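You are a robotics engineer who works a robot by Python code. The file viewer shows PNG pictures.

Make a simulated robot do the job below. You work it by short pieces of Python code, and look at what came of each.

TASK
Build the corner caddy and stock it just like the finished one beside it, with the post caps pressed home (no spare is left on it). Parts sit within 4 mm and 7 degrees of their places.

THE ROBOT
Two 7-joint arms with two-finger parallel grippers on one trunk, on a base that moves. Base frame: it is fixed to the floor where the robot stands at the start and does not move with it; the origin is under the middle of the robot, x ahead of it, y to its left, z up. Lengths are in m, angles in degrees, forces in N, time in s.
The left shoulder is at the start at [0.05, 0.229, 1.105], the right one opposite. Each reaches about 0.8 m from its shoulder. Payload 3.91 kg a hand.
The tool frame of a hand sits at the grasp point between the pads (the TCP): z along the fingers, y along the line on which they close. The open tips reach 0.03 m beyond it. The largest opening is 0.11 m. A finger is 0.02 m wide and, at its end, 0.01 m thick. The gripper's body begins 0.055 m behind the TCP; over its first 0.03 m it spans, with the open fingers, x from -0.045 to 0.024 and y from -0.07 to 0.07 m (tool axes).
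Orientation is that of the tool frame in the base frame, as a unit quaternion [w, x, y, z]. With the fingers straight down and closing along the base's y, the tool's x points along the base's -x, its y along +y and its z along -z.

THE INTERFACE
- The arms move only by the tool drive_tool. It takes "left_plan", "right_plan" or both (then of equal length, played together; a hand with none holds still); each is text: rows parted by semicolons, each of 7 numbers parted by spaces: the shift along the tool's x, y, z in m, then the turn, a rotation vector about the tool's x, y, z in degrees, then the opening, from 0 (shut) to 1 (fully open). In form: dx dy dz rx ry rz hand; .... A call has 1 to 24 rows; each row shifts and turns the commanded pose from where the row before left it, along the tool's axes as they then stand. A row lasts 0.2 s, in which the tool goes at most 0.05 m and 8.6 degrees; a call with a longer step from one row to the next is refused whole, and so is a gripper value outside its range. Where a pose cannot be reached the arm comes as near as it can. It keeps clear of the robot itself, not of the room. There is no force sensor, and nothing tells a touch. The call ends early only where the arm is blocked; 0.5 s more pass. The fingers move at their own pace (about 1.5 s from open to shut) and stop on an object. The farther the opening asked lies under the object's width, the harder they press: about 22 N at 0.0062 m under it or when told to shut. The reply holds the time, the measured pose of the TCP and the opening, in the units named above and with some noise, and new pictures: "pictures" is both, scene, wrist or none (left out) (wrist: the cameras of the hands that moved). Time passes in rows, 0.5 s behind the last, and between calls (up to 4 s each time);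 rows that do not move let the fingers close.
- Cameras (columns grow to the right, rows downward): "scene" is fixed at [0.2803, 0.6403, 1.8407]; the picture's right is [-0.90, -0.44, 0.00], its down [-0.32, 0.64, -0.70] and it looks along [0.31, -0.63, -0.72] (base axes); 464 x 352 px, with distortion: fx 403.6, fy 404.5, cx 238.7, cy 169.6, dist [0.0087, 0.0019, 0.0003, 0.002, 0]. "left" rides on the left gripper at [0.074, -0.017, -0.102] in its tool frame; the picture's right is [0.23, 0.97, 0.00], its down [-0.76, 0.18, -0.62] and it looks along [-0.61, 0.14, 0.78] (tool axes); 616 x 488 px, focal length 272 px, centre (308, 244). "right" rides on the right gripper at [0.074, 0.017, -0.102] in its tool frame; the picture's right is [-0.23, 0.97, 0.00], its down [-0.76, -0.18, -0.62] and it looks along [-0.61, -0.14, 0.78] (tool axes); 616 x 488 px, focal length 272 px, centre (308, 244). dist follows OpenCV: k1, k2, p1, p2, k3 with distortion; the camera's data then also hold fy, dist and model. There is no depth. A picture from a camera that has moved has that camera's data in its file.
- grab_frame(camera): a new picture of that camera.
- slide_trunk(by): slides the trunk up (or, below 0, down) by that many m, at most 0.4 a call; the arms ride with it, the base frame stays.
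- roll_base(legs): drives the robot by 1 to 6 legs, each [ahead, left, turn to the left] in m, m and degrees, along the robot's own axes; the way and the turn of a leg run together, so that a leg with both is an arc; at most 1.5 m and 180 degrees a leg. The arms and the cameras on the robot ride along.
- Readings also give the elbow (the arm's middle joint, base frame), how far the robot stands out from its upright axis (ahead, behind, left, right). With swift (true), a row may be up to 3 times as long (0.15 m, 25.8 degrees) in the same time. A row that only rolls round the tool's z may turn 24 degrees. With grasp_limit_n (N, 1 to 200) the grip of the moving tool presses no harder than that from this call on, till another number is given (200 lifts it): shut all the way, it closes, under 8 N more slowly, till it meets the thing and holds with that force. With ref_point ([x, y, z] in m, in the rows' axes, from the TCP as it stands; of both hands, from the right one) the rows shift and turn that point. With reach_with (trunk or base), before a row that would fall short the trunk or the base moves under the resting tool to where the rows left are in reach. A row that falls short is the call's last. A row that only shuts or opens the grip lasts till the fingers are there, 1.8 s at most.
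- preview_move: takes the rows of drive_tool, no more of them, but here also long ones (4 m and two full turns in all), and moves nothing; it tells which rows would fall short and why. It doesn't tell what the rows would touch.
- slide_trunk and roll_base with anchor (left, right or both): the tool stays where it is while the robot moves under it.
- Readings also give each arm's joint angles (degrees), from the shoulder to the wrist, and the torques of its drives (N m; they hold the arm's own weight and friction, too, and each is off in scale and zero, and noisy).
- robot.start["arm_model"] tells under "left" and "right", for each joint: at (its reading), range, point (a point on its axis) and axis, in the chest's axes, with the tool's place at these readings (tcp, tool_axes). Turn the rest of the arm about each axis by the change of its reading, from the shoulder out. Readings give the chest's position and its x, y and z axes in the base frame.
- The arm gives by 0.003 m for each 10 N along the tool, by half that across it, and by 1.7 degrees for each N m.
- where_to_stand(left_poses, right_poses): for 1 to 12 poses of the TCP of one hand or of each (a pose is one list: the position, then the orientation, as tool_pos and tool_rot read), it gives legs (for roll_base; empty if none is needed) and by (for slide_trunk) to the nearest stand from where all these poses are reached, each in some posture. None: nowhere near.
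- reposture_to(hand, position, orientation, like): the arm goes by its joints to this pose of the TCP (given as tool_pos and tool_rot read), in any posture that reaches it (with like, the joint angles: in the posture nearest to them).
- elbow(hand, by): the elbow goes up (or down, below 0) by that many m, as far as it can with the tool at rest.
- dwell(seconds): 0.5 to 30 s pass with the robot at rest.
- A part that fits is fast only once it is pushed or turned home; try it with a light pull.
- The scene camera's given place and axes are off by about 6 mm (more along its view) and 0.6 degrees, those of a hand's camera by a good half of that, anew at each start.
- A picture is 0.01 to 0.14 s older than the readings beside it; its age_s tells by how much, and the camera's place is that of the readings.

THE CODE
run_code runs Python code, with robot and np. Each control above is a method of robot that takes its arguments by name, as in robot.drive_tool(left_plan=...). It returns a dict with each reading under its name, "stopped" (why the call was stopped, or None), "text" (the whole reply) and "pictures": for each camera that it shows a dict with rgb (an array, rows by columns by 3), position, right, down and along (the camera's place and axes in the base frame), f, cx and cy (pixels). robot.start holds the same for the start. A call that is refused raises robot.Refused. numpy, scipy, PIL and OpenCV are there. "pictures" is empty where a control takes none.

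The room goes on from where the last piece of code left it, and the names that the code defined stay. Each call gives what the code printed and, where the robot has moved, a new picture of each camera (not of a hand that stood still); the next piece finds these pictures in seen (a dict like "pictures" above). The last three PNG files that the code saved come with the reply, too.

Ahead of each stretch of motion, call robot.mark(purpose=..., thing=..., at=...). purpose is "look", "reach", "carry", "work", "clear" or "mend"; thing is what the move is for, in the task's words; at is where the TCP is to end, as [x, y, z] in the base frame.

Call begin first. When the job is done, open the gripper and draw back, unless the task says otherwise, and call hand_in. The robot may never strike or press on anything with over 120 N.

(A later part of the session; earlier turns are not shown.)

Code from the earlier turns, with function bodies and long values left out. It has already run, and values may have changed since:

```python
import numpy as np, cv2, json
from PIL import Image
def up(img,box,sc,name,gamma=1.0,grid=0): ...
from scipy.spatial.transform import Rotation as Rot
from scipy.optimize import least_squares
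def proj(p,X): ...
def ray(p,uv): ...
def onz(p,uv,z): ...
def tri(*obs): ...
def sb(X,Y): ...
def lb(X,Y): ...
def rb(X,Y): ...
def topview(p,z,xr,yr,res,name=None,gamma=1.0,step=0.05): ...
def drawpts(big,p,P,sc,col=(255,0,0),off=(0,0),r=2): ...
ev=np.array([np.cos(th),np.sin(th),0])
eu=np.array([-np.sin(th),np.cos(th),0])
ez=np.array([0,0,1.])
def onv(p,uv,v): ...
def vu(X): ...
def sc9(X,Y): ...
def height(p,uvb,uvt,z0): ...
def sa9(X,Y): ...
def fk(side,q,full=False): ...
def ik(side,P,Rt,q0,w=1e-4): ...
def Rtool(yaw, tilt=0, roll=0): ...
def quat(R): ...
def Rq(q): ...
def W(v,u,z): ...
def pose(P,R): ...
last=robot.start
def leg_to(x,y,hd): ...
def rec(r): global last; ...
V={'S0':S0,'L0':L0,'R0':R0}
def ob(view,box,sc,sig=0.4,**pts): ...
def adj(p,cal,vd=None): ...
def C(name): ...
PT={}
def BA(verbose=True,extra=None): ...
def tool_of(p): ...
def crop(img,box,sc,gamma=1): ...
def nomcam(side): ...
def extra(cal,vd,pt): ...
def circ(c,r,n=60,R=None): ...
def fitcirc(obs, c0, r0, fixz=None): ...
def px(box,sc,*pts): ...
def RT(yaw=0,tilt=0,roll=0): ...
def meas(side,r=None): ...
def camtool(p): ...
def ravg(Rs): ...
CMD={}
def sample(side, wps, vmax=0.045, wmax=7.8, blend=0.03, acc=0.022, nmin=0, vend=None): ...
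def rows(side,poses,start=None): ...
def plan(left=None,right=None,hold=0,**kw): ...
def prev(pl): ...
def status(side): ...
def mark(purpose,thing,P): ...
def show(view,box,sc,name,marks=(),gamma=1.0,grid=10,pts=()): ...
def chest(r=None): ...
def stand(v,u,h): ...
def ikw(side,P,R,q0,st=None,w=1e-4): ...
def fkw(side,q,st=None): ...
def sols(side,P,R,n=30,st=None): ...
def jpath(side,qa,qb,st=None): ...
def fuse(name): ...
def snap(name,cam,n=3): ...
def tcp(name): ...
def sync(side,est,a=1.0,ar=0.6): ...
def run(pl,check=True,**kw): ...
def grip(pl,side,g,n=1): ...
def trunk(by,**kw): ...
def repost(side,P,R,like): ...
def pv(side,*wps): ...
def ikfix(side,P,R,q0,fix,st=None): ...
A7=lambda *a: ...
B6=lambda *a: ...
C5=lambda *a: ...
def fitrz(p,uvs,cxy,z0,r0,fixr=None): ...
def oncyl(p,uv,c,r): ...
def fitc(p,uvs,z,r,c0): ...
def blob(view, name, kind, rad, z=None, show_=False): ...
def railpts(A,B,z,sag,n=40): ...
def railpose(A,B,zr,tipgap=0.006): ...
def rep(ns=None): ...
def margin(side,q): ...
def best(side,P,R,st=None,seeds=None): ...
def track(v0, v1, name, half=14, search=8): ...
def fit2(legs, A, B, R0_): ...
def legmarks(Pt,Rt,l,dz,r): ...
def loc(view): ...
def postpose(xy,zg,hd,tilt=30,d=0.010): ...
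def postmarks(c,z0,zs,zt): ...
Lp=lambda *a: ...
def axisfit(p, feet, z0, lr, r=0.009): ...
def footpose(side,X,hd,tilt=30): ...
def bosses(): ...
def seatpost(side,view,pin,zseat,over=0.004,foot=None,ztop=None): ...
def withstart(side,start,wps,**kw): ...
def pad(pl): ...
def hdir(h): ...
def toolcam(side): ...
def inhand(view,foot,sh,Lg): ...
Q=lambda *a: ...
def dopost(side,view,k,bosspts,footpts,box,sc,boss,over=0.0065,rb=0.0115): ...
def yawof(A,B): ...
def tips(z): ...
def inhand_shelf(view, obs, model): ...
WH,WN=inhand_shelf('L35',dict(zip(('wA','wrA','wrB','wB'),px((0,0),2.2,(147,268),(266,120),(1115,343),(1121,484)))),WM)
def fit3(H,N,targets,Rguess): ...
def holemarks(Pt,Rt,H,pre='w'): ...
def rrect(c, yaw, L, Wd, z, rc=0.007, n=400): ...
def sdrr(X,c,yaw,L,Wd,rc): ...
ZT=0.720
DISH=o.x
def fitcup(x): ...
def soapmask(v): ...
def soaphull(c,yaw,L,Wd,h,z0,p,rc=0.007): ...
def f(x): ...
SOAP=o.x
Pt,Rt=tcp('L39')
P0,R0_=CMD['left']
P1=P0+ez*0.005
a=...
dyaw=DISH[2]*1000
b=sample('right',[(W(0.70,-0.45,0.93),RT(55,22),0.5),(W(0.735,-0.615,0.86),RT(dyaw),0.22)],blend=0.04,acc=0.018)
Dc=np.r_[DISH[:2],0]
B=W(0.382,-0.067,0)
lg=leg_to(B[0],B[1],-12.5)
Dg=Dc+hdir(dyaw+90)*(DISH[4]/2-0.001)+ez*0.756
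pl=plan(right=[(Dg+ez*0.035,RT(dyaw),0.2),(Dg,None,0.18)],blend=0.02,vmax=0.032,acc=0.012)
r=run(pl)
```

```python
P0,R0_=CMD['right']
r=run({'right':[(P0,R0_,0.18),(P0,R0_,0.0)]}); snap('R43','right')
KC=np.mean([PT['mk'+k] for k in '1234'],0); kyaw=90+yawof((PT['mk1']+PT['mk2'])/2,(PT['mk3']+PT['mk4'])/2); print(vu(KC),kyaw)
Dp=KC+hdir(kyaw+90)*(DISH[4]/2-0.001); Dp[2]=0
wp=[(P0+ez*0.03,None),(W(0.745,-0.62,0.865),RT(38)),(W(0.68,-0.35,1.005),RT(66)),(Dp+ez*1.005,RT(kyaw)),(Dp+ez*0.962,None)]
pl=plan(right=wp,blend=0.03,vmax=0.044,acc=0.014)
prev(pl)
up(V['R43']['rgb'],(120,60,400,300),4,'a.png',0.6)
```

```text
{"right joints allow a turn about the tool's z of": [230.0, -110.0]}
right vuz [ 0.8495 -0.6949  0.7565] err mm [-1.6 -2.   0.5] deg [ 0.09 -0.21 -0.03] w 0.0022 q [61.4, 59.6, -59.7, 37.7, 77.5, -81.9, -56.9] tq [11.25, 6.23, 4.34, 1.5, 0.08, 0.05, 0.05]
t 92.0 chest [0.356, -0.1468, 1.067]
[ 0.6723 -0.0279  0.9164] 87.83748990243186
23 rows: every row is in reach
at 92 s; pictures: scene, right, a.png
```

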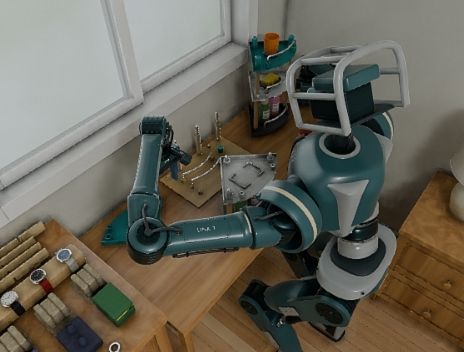

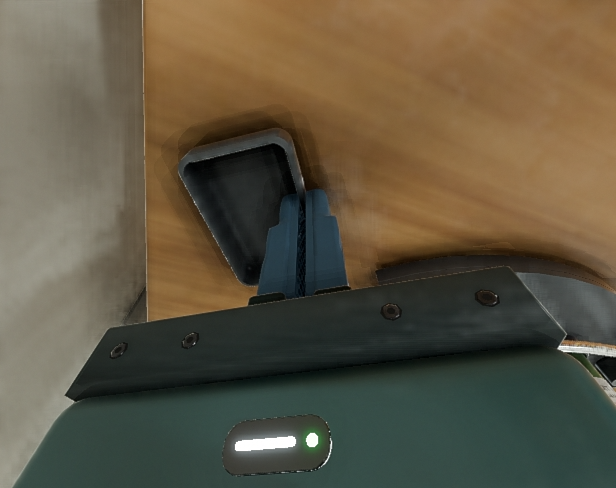

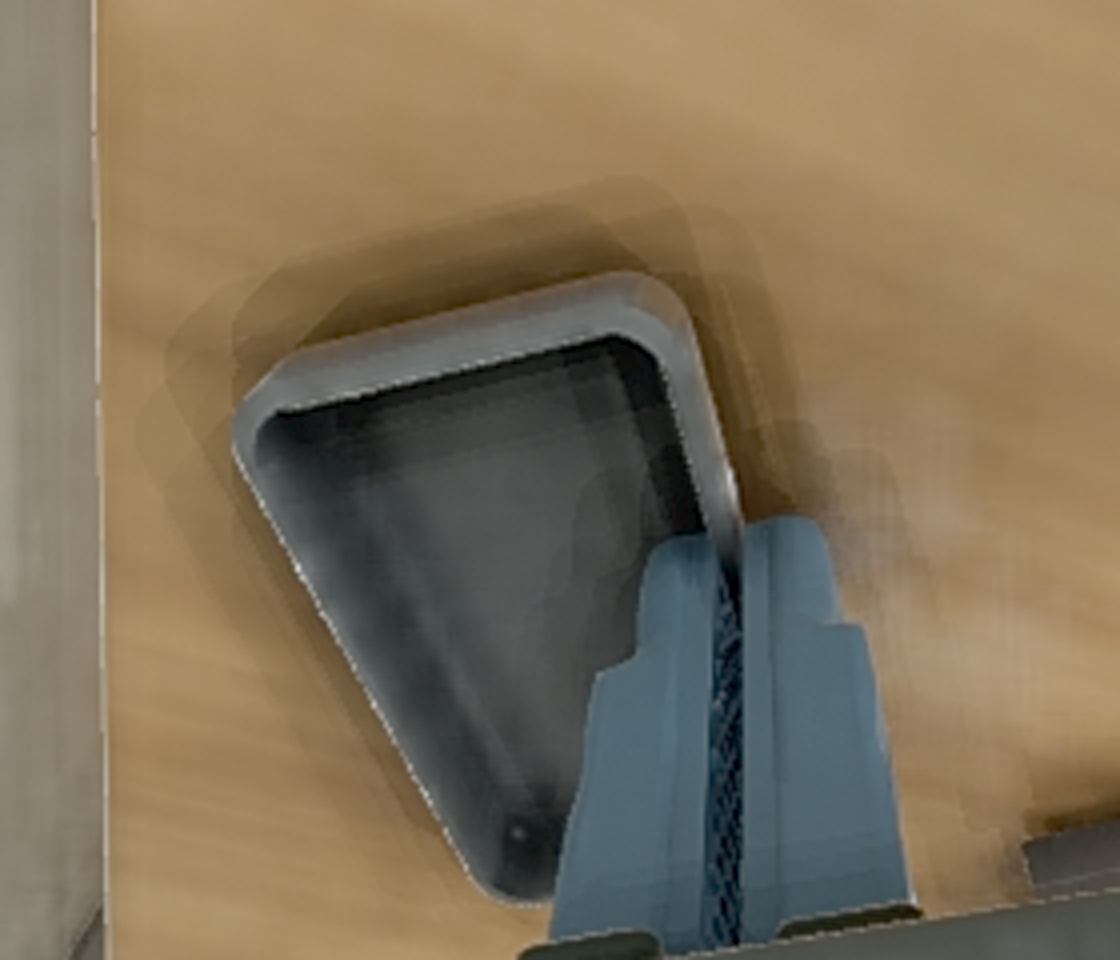

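```python
mark('carry','soap dish',Dp+ez*0.947)
r=run(pl); snap('R44','right')
def brackets(z=0):
    k=[PT['mk'+i] for i in '1243']; return np.vstack([np.linspace(k[i],k[(i+1)%4],25) for i in range(4)])+ez*z
show('R44',(90,0,410,300),3.6,'a.png',[brackets()],pts=['mwA','mwrA','mwC','mwrB'],gamma=0.8)
```

```text
{"right joints allow a turn about the tool's z of": [190.0, -190.0]}
right vuz [ 0.6453 -0.0267  0.961 ] err mm [-1.3  0.3 -1. ] deg [-0.25  0.06 -0.2 ] w 0.0022 q [101.6, 7.2, -82.4, 116.8, 104.4, -93.0, 23.4] tq [10.98, 1.57, 6.88, -0.76, 0.14, 0.02, 0.08]
t 97.1 chest [0.3564, -0.1465, 1.0655]
at 97 s; pictures: scene, right, a.png
```

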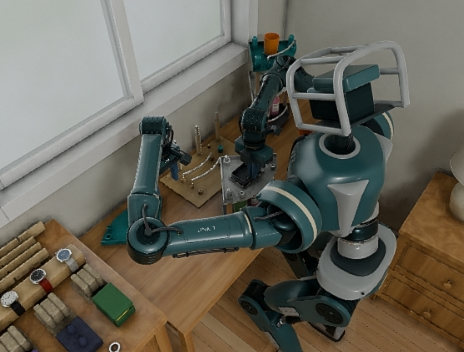

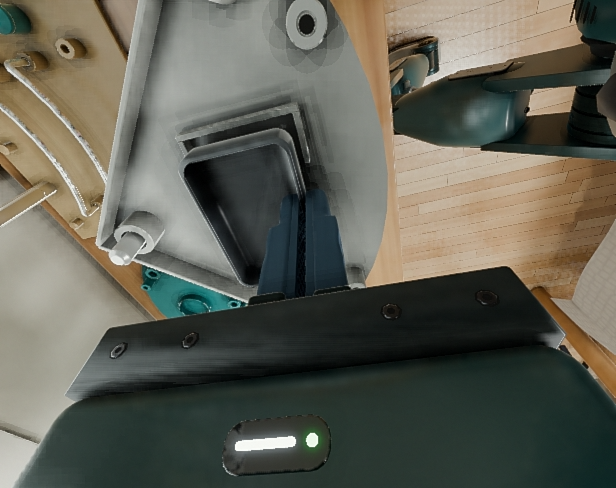

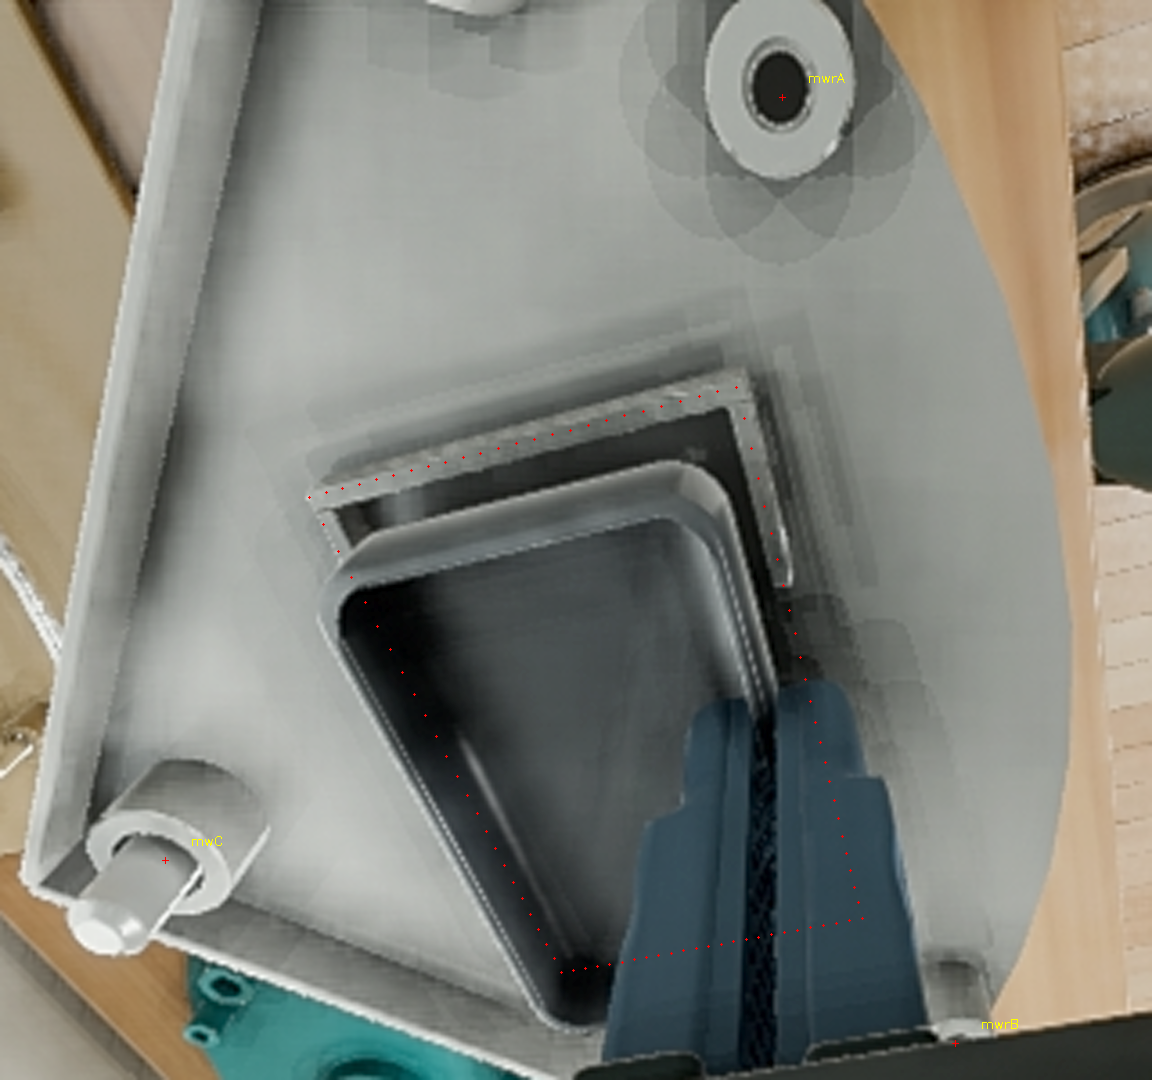

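```python
ob('R44',(90,0),3.6,0.35,mwrA=(780,83),mwC=(160,861))
ob('R44',(90,0),3.6,0.8,mk1=(749,384),mk2=(305,497))
Pt,Rt=loc('R44')
D4=lambda *a:px((120,60),4,*a)
DO2=[('R42',D4((246,455),(330,605),(400,730),(462,845),(700,882),(760,870),(817,790),(775,645)),D4((320,343),(450,310),(600,273),(720,370)))]
def f(x,DO):
    return np.array([sdrr(onz(C(v),uv,ZT+x[5]),x[:2],x[2]*1000,x[3],x[4],0.008) for v,top,bot in DO for uv in top]+[sdrr(onz(C(v),uv,ZT),x[:2],x[2]*1000,x[3],x[4],0.008) for v,top,bot in DO for uv in bot])*1000
o=least_squares(lambda x:np.r_[f(x,DO2),(x[5]-0.0155)*1000],DISH,x_scale=.001); print(o.x[2:]*1000,o.fun.round(1)); DL,DW,DH=o.x[3:]
zb=Pt[2]-(V['R43']['tool'][0][2]-ZT); print('bottom z',zb)
E=lambda *a:px((90,0),3.6,*a)
top=E((320,625),(400,762),(470,882),(535,1000),(590,1033),(722,540),(750,640)); bot=E((400,523),(520,492),(640,463))
def f2(x): p=C('R44'); return np.array([sdrr(onz(p,uv,zb+DH),x[:2],x[2]*1000,DL,DW,0.008) for uv in top]+[sdrr(onz(p,uv,zb),x[:2],x[2]*1000,DL,DW,0.008) for uv in bot])*1000
o=least_squares(f2,np.r_[KC[:2],kyaw/1000],x_scale=.001); Dn=np.r_[o.x[:2],zb]; print(vu(Dn-KC)*1000,o.x[2]*1000-kyaw,o.fun.round(1))
show('R44',(90,0,410,300),3.6,'a.png',[brackets(),(rrect(Dn,o.x[2]*1000,DL,DW,zb+DH,0.008,n=80),(0,255,0)),(rrect(Dn,o.x[2]*1000,DL,DW,zb,0.008,n=80),(255,255,0))],gamma=0.8)
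dyaw_err=o.x[2]*1000-kyaw
```

```text
R44 shift [ 0.3  1.1 -1.3] res {'mwrA': 0.7, 'mwC': 0.1, 'mk1': 3.6, 'mk2': 1.3}
[32.5203 89.5392 55.8477 15.506 ] [ 0.1 -0.1 -0.1  0.2  0.2 -0.2  0.2 -0.3  0.   0.  -0.1  0.1  0. ]
bottom z 0.9226270511709886
[-0.5983  1.2029  6.2629] 1.0750695688965095 [-0.2 -0.5 -0.5  0.1 -0.4 -0.5 -0.7  0.2 -0.  -0.5]
at 97 s; pictures: a.png
```

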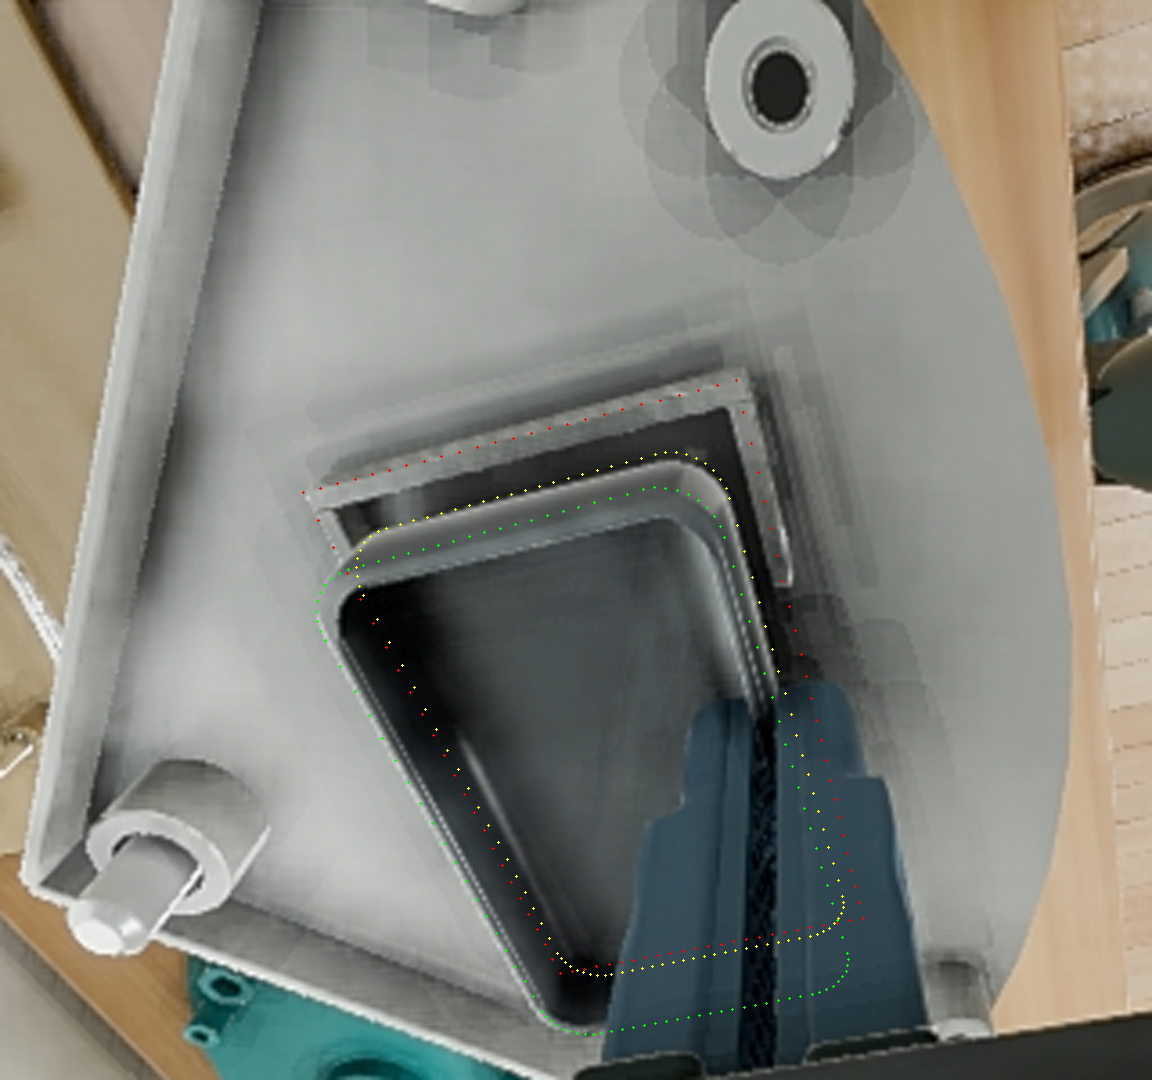

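```python
sync('right',(Pt,Rt),1.0,0.8)
P0,R0_=CMD['right']; R1_=Rot.from_euler('z',-0.6,degrees=True).as_matrix()@RT(kyaw-0.15)
Pq=P0-eu*0.0008+ev*0.0001
r=run(plan(right=[(Pq-ez*0.005,R1_),(Pq-ez*0.014,None)],vmax=0.006,acc=0.005,blend=0.002)); snap('R45','right')
print(vu(V['R45']['tool'][0]-CMD['right'][0])*1000)
up(V['R45']['rgb'],(90,0,410,300),3.6,'a.png',0.8)
```

```text
{"right joints allow a turn about the tool's z of": [190.0, -190.0]}
right vuz [ 0.6454 -0.0281  0.9483] err mm [-0.4 -0.8  2.9] deg [ 0.1  -0.24  0.3 ] w 0.0022 q [100.4, 7.4, -83.6, 117.5, 102.6, -92.0, 23.9] tq [9.44, 1.35, 5.09, -0.34, -0.08, 0.16, 0.02]
t 98.3 chest [0.3561, -0.1465, 1.0656]
[-0.5129 -0.1704  3.9295]
at 98 s; pictures: scene, right, a.png
```

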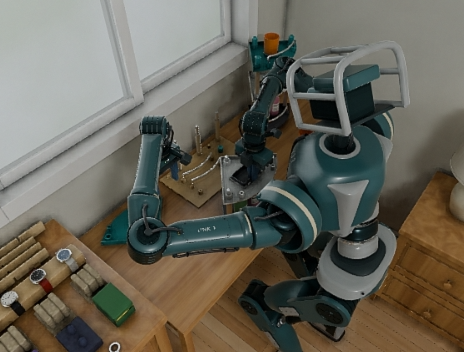

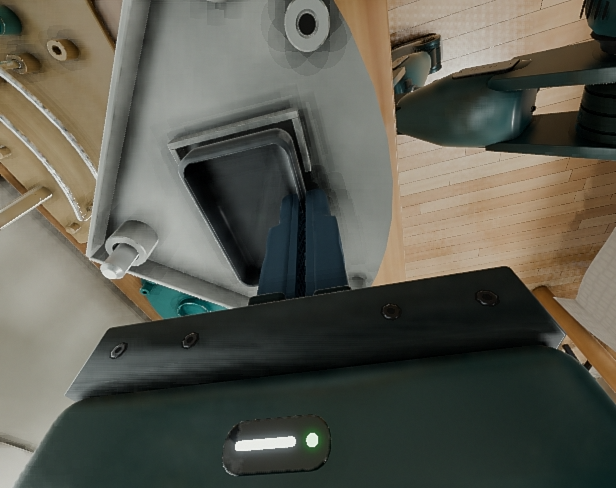

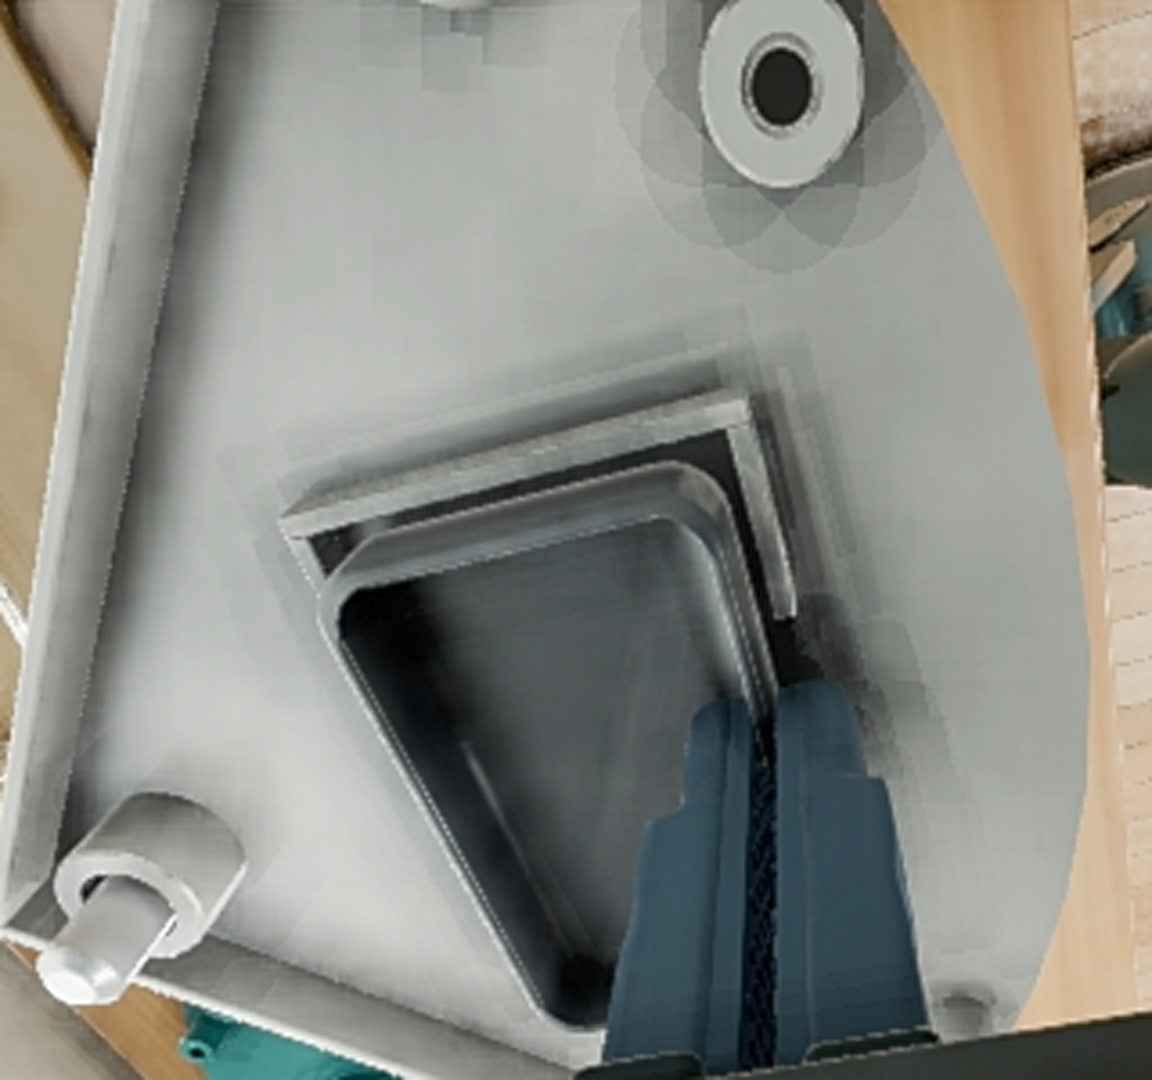

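```python
P0,R0_=CMD['right']; P1=P0+ez*0.0035
mark('clear','soap dish',P1+ez*0.12)
r=run({'right':[(P1,R0_,0.0),(P1,R0_,0.15)]})
trunk(0.12)
snap('R46','right'); snap('L46','left')
sync('right',V['R46']['tool'],0.8,0.7); sync('left',V['L46']['tool'],0.8,0.7)
show('R46',(130,0,430,260),4,'a.png',[brackets()],pts=['mwA','mwrA','mwC','mwrB','mwB'],gamma=0.8)
Sc=np.r_[SOAP[:2],0]; syaw=SOAP[2]*1000
pl=plan(right=[(W(0.68,-0.25,1.0),RT(90),0.5),(W(0.68,-0.33,0.86),RT(syaw),0.55),(Sc+ez*0.80,None,0.55),(Sc+ez*0.765,None,0.55)],blend=0.04)
prev(pl)
```

```text
{"right joints allow a turn about the tool's z of": [190.0, -190.0]}
right vuz [ 0.6451 -0.0288  0.9503] err mm [-0.7 -1.5  1.4] deg [ 0.17 -0.15  0.3 ] w 0.0159 q [100.6, 7.4, -83.3, 117.5, 102.9, -92.1, 23.7] tq [11.13, 1.25, 6.35, -1.0, 0.06, 0.06, 0.05]
t 99.0 chest [0.3563, -0.1465, 1.0655]
left vuz [0.7988 0.1939 1.118 ] err mm [ 0.5  0.7 -0.5] deg [ 0.12 -0.05  0.04] w 0.0654 q [104.6, 57.3, -85.7, 108.3, -77.0, 102.9, -127.2] tq [6.9, -2.34, 8.49, -0.1, 0.06, 0.0, -0.08]
right vuz [ 0.6455 -0.0271  1.0696] err mm [-0.3  0.1  0.7] deg [ 0.17 -0.15  0.3 ] w 0.0159 q [100.4, 7.4, -83.7, 117.6, 102.5, -91.9, 23.7] tq [11.23, 0.76, 6.78, -1.05, 0.16, -0.04, 0.02]
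[0.3561, -0.146, 1.1874] [-0.406, 0.097] [0.468, 0.295, 0.543, 0.31]
14 rows: every row is in reach
at 101 s; pictures: scene, right, left, a.png
```

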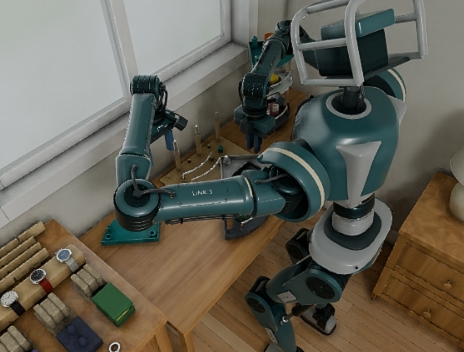

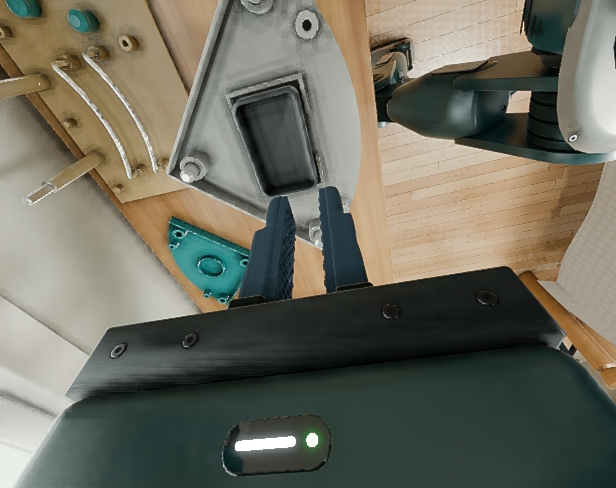

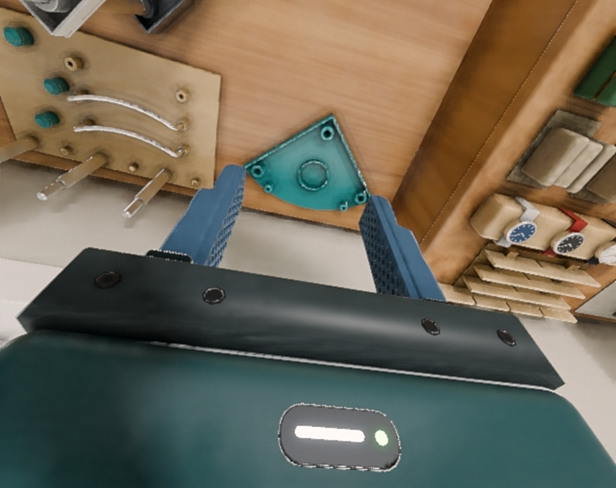

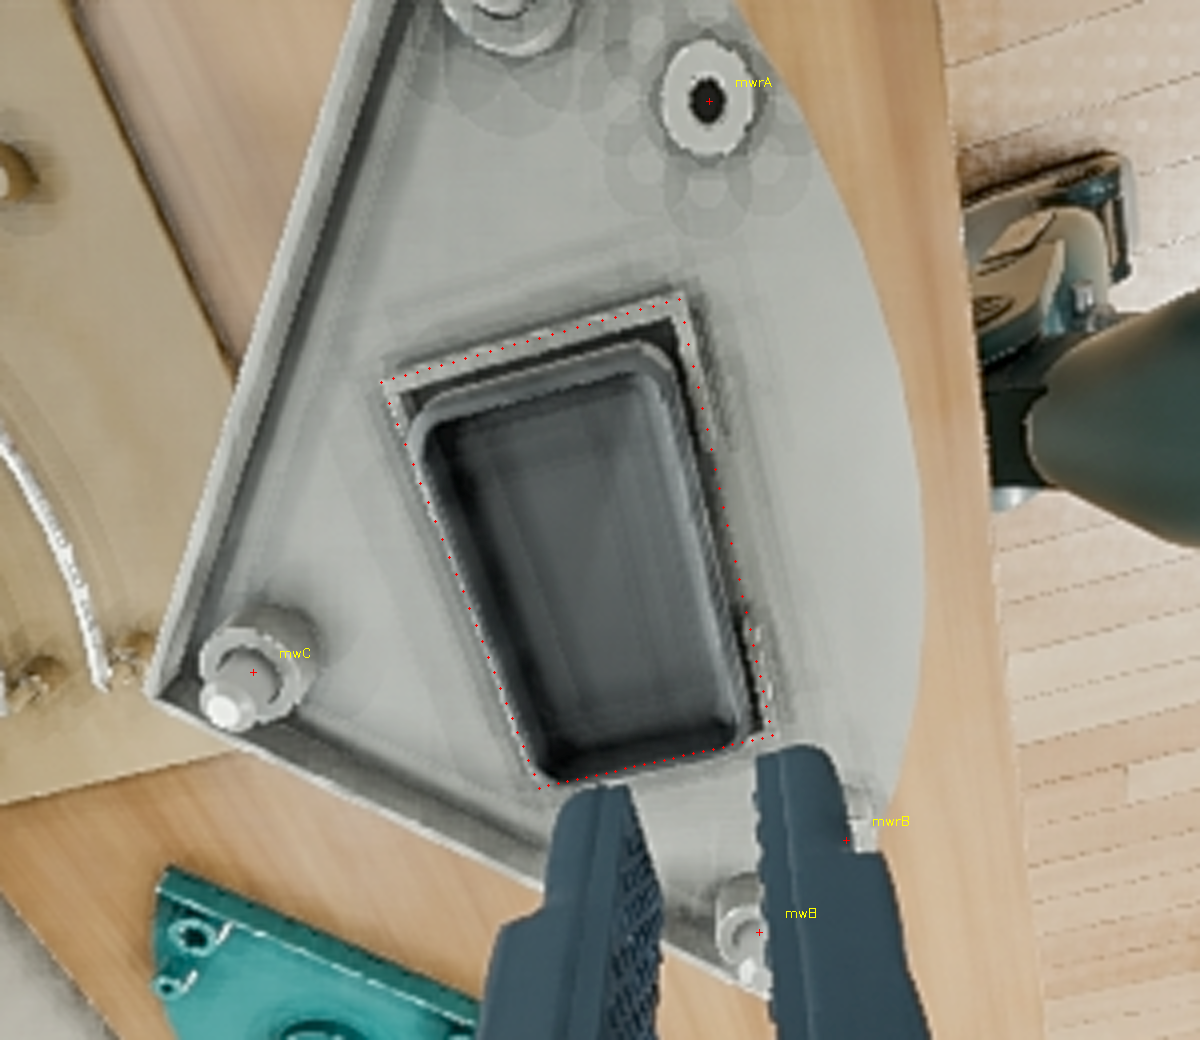

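```python
ob('R46',(130,0),4,0.35,mwrA=(707,100),mwC=(251,673))
loc('R46')
F4=lambda *a:px((130,0),4,*a)
ZW=0.9115
top=F4((410,450),(450,565),(490,670),(525,755),(570,783),(660,764),(745,715),(715,580),(685,455)); bot=F4((460,385),(540,364),(620,343))
def f2(x): p=C('R46'); return np.array([sdrr(onz(p,uv,ZW+DH),x[:2],x[2]*1000,DL,DW,0.008) for uv in top]+[sdrr(onz(p,uv,ZW),x[:2],x[2]*1000,DL,DW,0.008) for uv in bot])*1000
o=least_squares(f2,np.r_[KC[:2],kyaw/1000],x_scale=.001); Dn=np.r_[o.x[:2],ZW]; dnyaw=o.x[2]*1000; print(vu(Dn-KC)*1000,dnyaw-kyaw,o.fun.round(1))
mark('reach','soap',Sc+ez*0.764)
pl=plan(right=[(W(0.68,-0.25,1.0),RT(90),0.5),(W(0.67,-0.33,0.86),RT(syaw),0.55),(Sc+ez*0.80,None,0.55)],blend=0.04)
r=run(pl); snap('R47','right')
im=show('R47',(180,40,440,260),4.5,None); hl=soaphull(Sc,syaw,*SOAP[3:],ZT,C('R47'))
cv2.polylines(im,[((hl[:,0]-[180,40])*4.5).astype(np.int32)],True,(255,0,0),1); Image.fromarray(im).save('a.png')
```

```text
R46 shift [-0.3  0.3 -0.5] res {'mwrA': 0.1, 'mwC': 0.2}
[ 0.6413  0.4899 -4.8641] -0.47557832868039895 [-0.3  0.3  0.2 -0.6 -0.7 -0.7 -0.1  0.  -0.3 -0.4 -0.5 -0.6]
{"right joints allow a turn about the tool's z of": [190.0, -160.0]}
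right vuz [ 0.5935 -0.3489  0.8005] err mm [-1.   1.6  0.5] deg [ 0.   -0.    0.03] w 0.0602 q [60.3, 78.1, -111.9, 137.0, 44.5, -63.1, -20.6] tq [4.92, 3.55, 3.75, 3.77, 0.14, -0.05, 0.04]
t 104.2 chest [0.3559, -0.146, 1.1872]
at 104 s; pictures: scene, right, a.png
```

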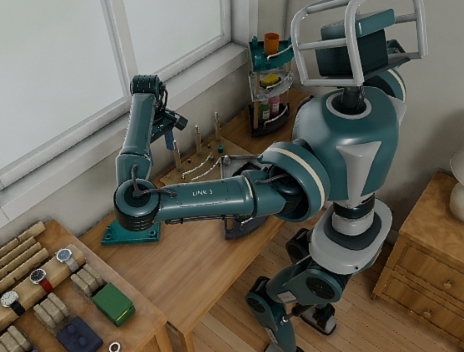

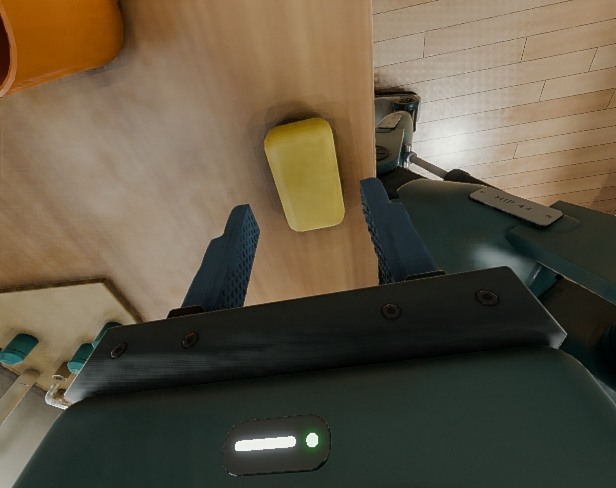

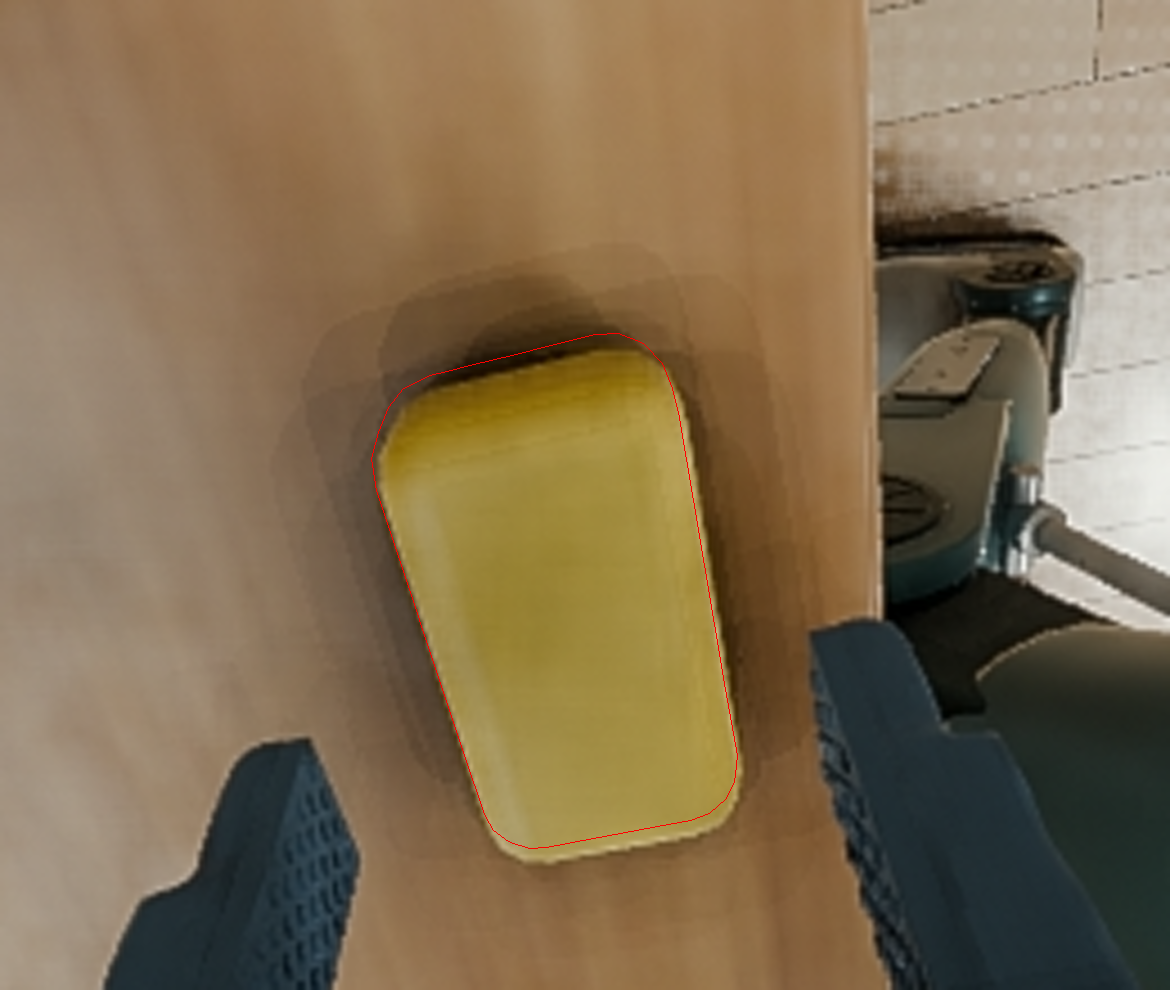

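```python
def soapfit(v,seed,x0,z0,skip=None):
    n,lab=cv2.connectedComponents(soapmask(v)); m=(lab==lab[seed[1],seed[0]]).astype(np.uint8); cs,_=cv2.findContours(m,cv2.RETR_EXTERNAL,cv2.CHAIN_APPROX_NONE); c=max(cs,key=len)[:,0].astype(float)+.5
    c=c[::3]
    if skip: c=np.array([q for q in c if not skip(q)])
    def f(x):
        hl=soaphull(x[:2],x[2]*1000,SOAP[3],SOAP[4],SOAP[5],z0,C(v)); return np.array([cv2.pointPolygonTest(hl,(float(a),float(b)),True)-0.5 for a,b in c])
    o=least_squares(f,x0,x_scale=.001,diff_step=0.001,loss='soft_l1'); print('soap',vu(np.r_[o.x[:2],z0]),o.x[2]*1000,np.std(o.fun),np.mean(o.fun)); return np.r_[o.x[:2],z0],o.x[2]*1000
Sc,syaw=soapfit('R47',(305,180),SOAP[:3],ZT); Sc[2]=0
sync('right',tcp('R47'),1.0,0.8)
pl=grip(plan(right=[(Sc+ez*0.763,RT(syaw),0.5)],vmax=0.016,acc=0.01),'right',0.27)
r=run(pl); snap('R48','right'); up(V['R48']['rgb'],(180,60,440,300),4,'a.png')
```

```text
soap [ 0.5941 -0.3483  0.72  ] 92.08231230064004 0.3672384177413376 -0.48496553377690604
{"right joints allow a turn about the tool's z of": [190.0, -160.0]}
right vuz [ 0.593  -0.3506  0.7625] err mm [-1.  -2.3 -0.5] deg [ 0.07  0.09 -0.13] w 0.0414 q [55.8, 73.5, -113.0, 130.8, 40.1, -58.9, -17.6] tq [4.29, 4.66, 3.43, 3.76, 0.07, 0.13, 0.01]
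t 105.8 chest [0.3559, -0.146, 1.1872]
at 106 s; pictures: scene, right, a.png
```

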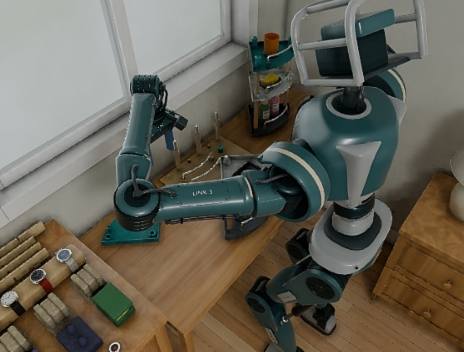

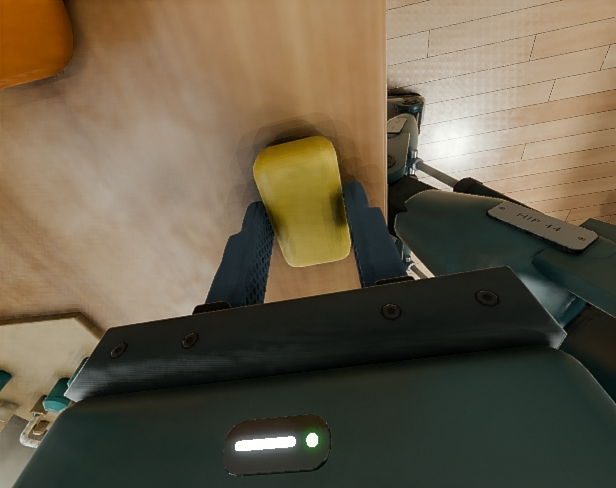

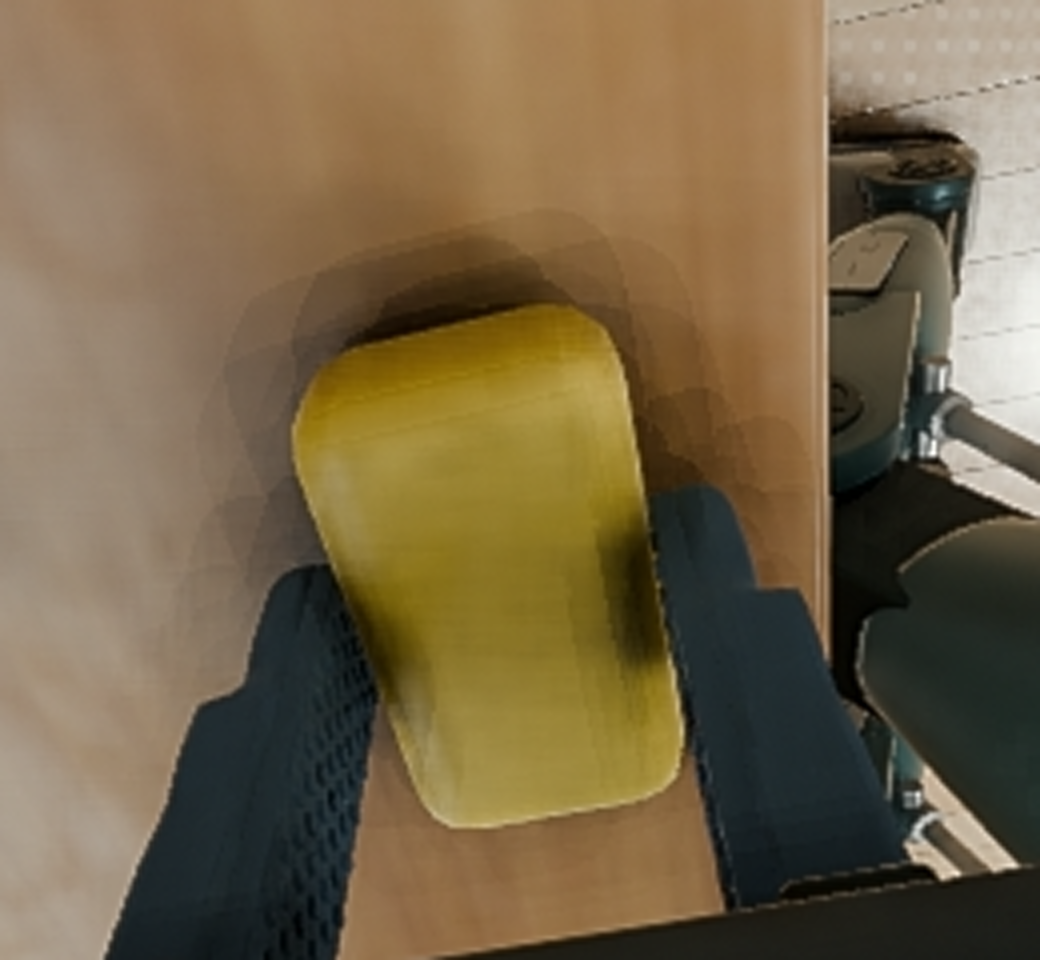

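```python
Sn,sy=soapfit('R48',(303,200),np.r_[Sc[:2],syaw/1000],ZT,skip=lambda q:(185<q[1]<240))
Pt,Rt=tcp('R48'); SH=(Sn-Pt)@Rt; hy=np.degrees(np.arctan2(-Rt[:,0]@eu,-Rt[:,0]@ev)); print(SH*1000,sy-hy)
sync('right',(Pt,Rt),0.7,0.7)
Rs=RT((dnyaw+kyaw)/2-(sy-hy)); Ps=Dn-Rs@SH+ez*0.0025; print(vu(Ps))
P0,R0_=CMD['right']
wp=[(P0+ez*0.03,None),(W(0.675,-0.32,0.87),None),(W(0.68,-0.25,1.02),Rs),(np.r_[Ps[:2],1.02],None),(Ps+ez*0.022,None)]
mark('carry','soap',Ps)
r=run(plan(right=wp,blend=0.03,vmax=0.042,acc=0.013)); snap('R49','right')
Pt,Rt=tcp('R49')
show('R49',(130,0,430,300),3.8,'a.png',[rrect(Dn,dnyaw,DL,DW,ZW+DH,0.008,n=80)],pts=['mwA','mwrA','mwC','mwrB','mwB'],gamma=0.8)
```

```text
soap [ 0.5939 -0.3499  0.72  ] 91.80203738201632 0.49320241794838243 -0.585903368582087
[-0.9113 -0.2719 43.7654] -0.1561632444765877
[ 0.6726 -0.0283  0.9578]
{"right joints allow a turn about the tool's z of": [150.0, -190.0]}
right vuz [ 0.6699 -0.0268  0.9787] err mm [-2.7  1.5 -1.1] deg [-0.07 -0.09  0.2 ] w 0.041 q [89.4, 8.2, -93.3, 115.3, 87.9, -87.2, 19.5] tq [11.68, -0.27, 6.99, 0.81, 0.04, 0.04, 0.08]
t 109.6 chest [0.3562, -0.1467, 1.1897]
at 110 s; pictures: scene, right, a.png
```

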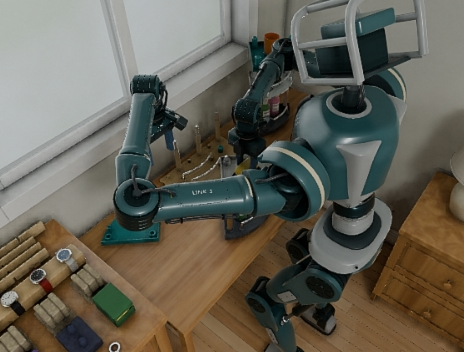

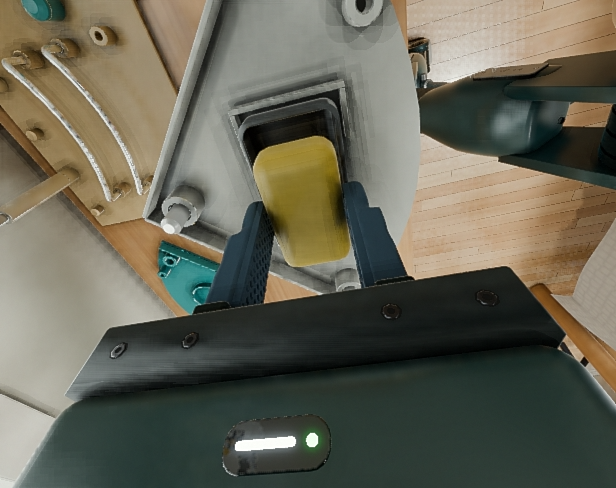

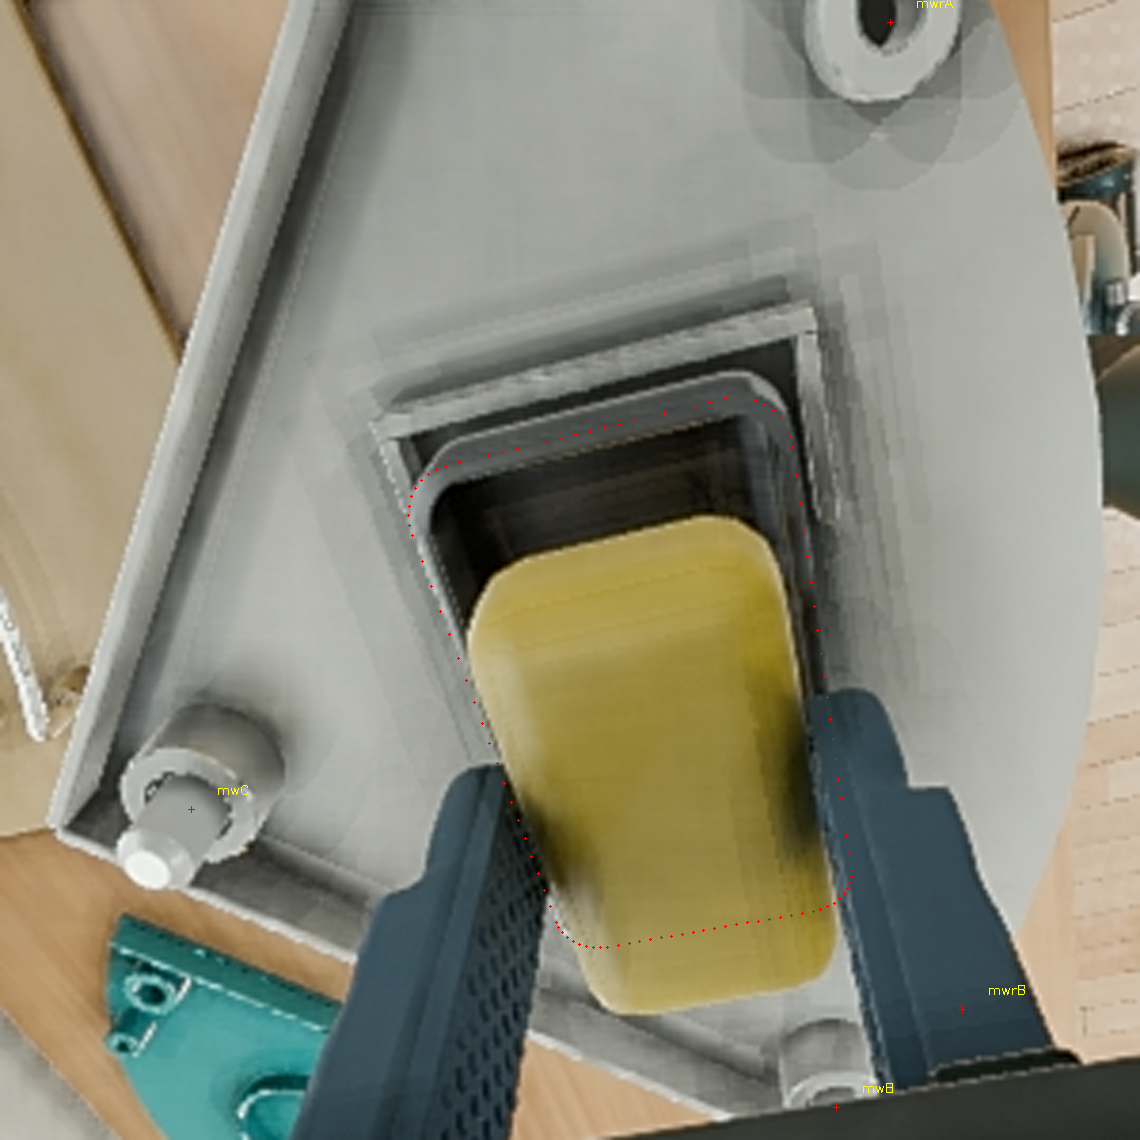

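```python
ob('R49',(130,0),3.8,0.5,mwrA=(889,8),mwC=(188,806))
Pt,Rt=loc('R49'); print(vu(Pt+Rt@SH-Dn)*1000)
sync('right',(Pt,Rt),0.9,0.8)
Tg=(Dn+np.r_[KC[:2],ZW])/2
Ps=Tg-Rs@SH+ez*0.0025-ev*0.0003
r=run(plan(right=[(Ps+ez*0.014,Rs),(Ps-ez*0.0035,None)],vmax=0.007,acc=0.005,blend=0.003)); snap('R50','right')
print(vu(V['R50']['tool'][0]-CMD['right'][0])*1000, V['R50']['tool'][0][2]-Ps[2])
up(V['R50']['rgb'],(130,0,430,300),3.8,'a.png',0.8)
```

```text
R49 shift [ 0.   1.1 -0.4] res {'mwrA': 0.3, 'mwC': 0.2}
[-2.3906  2.5073 23.2715]
{"right joints allow a turn about the tool's z of": [150.0, -190.0]}
right vuz [ 0.6717 -0.0282  0.96  ] err mm [-0.3  0.4  5.7] deg [ 0.03 -0.32  0.2 ] w 0.041 q [87.4, 8.7, -95.6, 115.0, 84.9, -85.7, 18.8] tq [8.06, -0.7, 3.16, 0.04, -0.13, 0.34, 0.02]
t 110.8 chest [0.3542, -0.1479, 1.1903]
[ 0.592  -0.1789  6.0888] 0.0025860765181483503
at 111 s; pictures: scene, right, a.png
```

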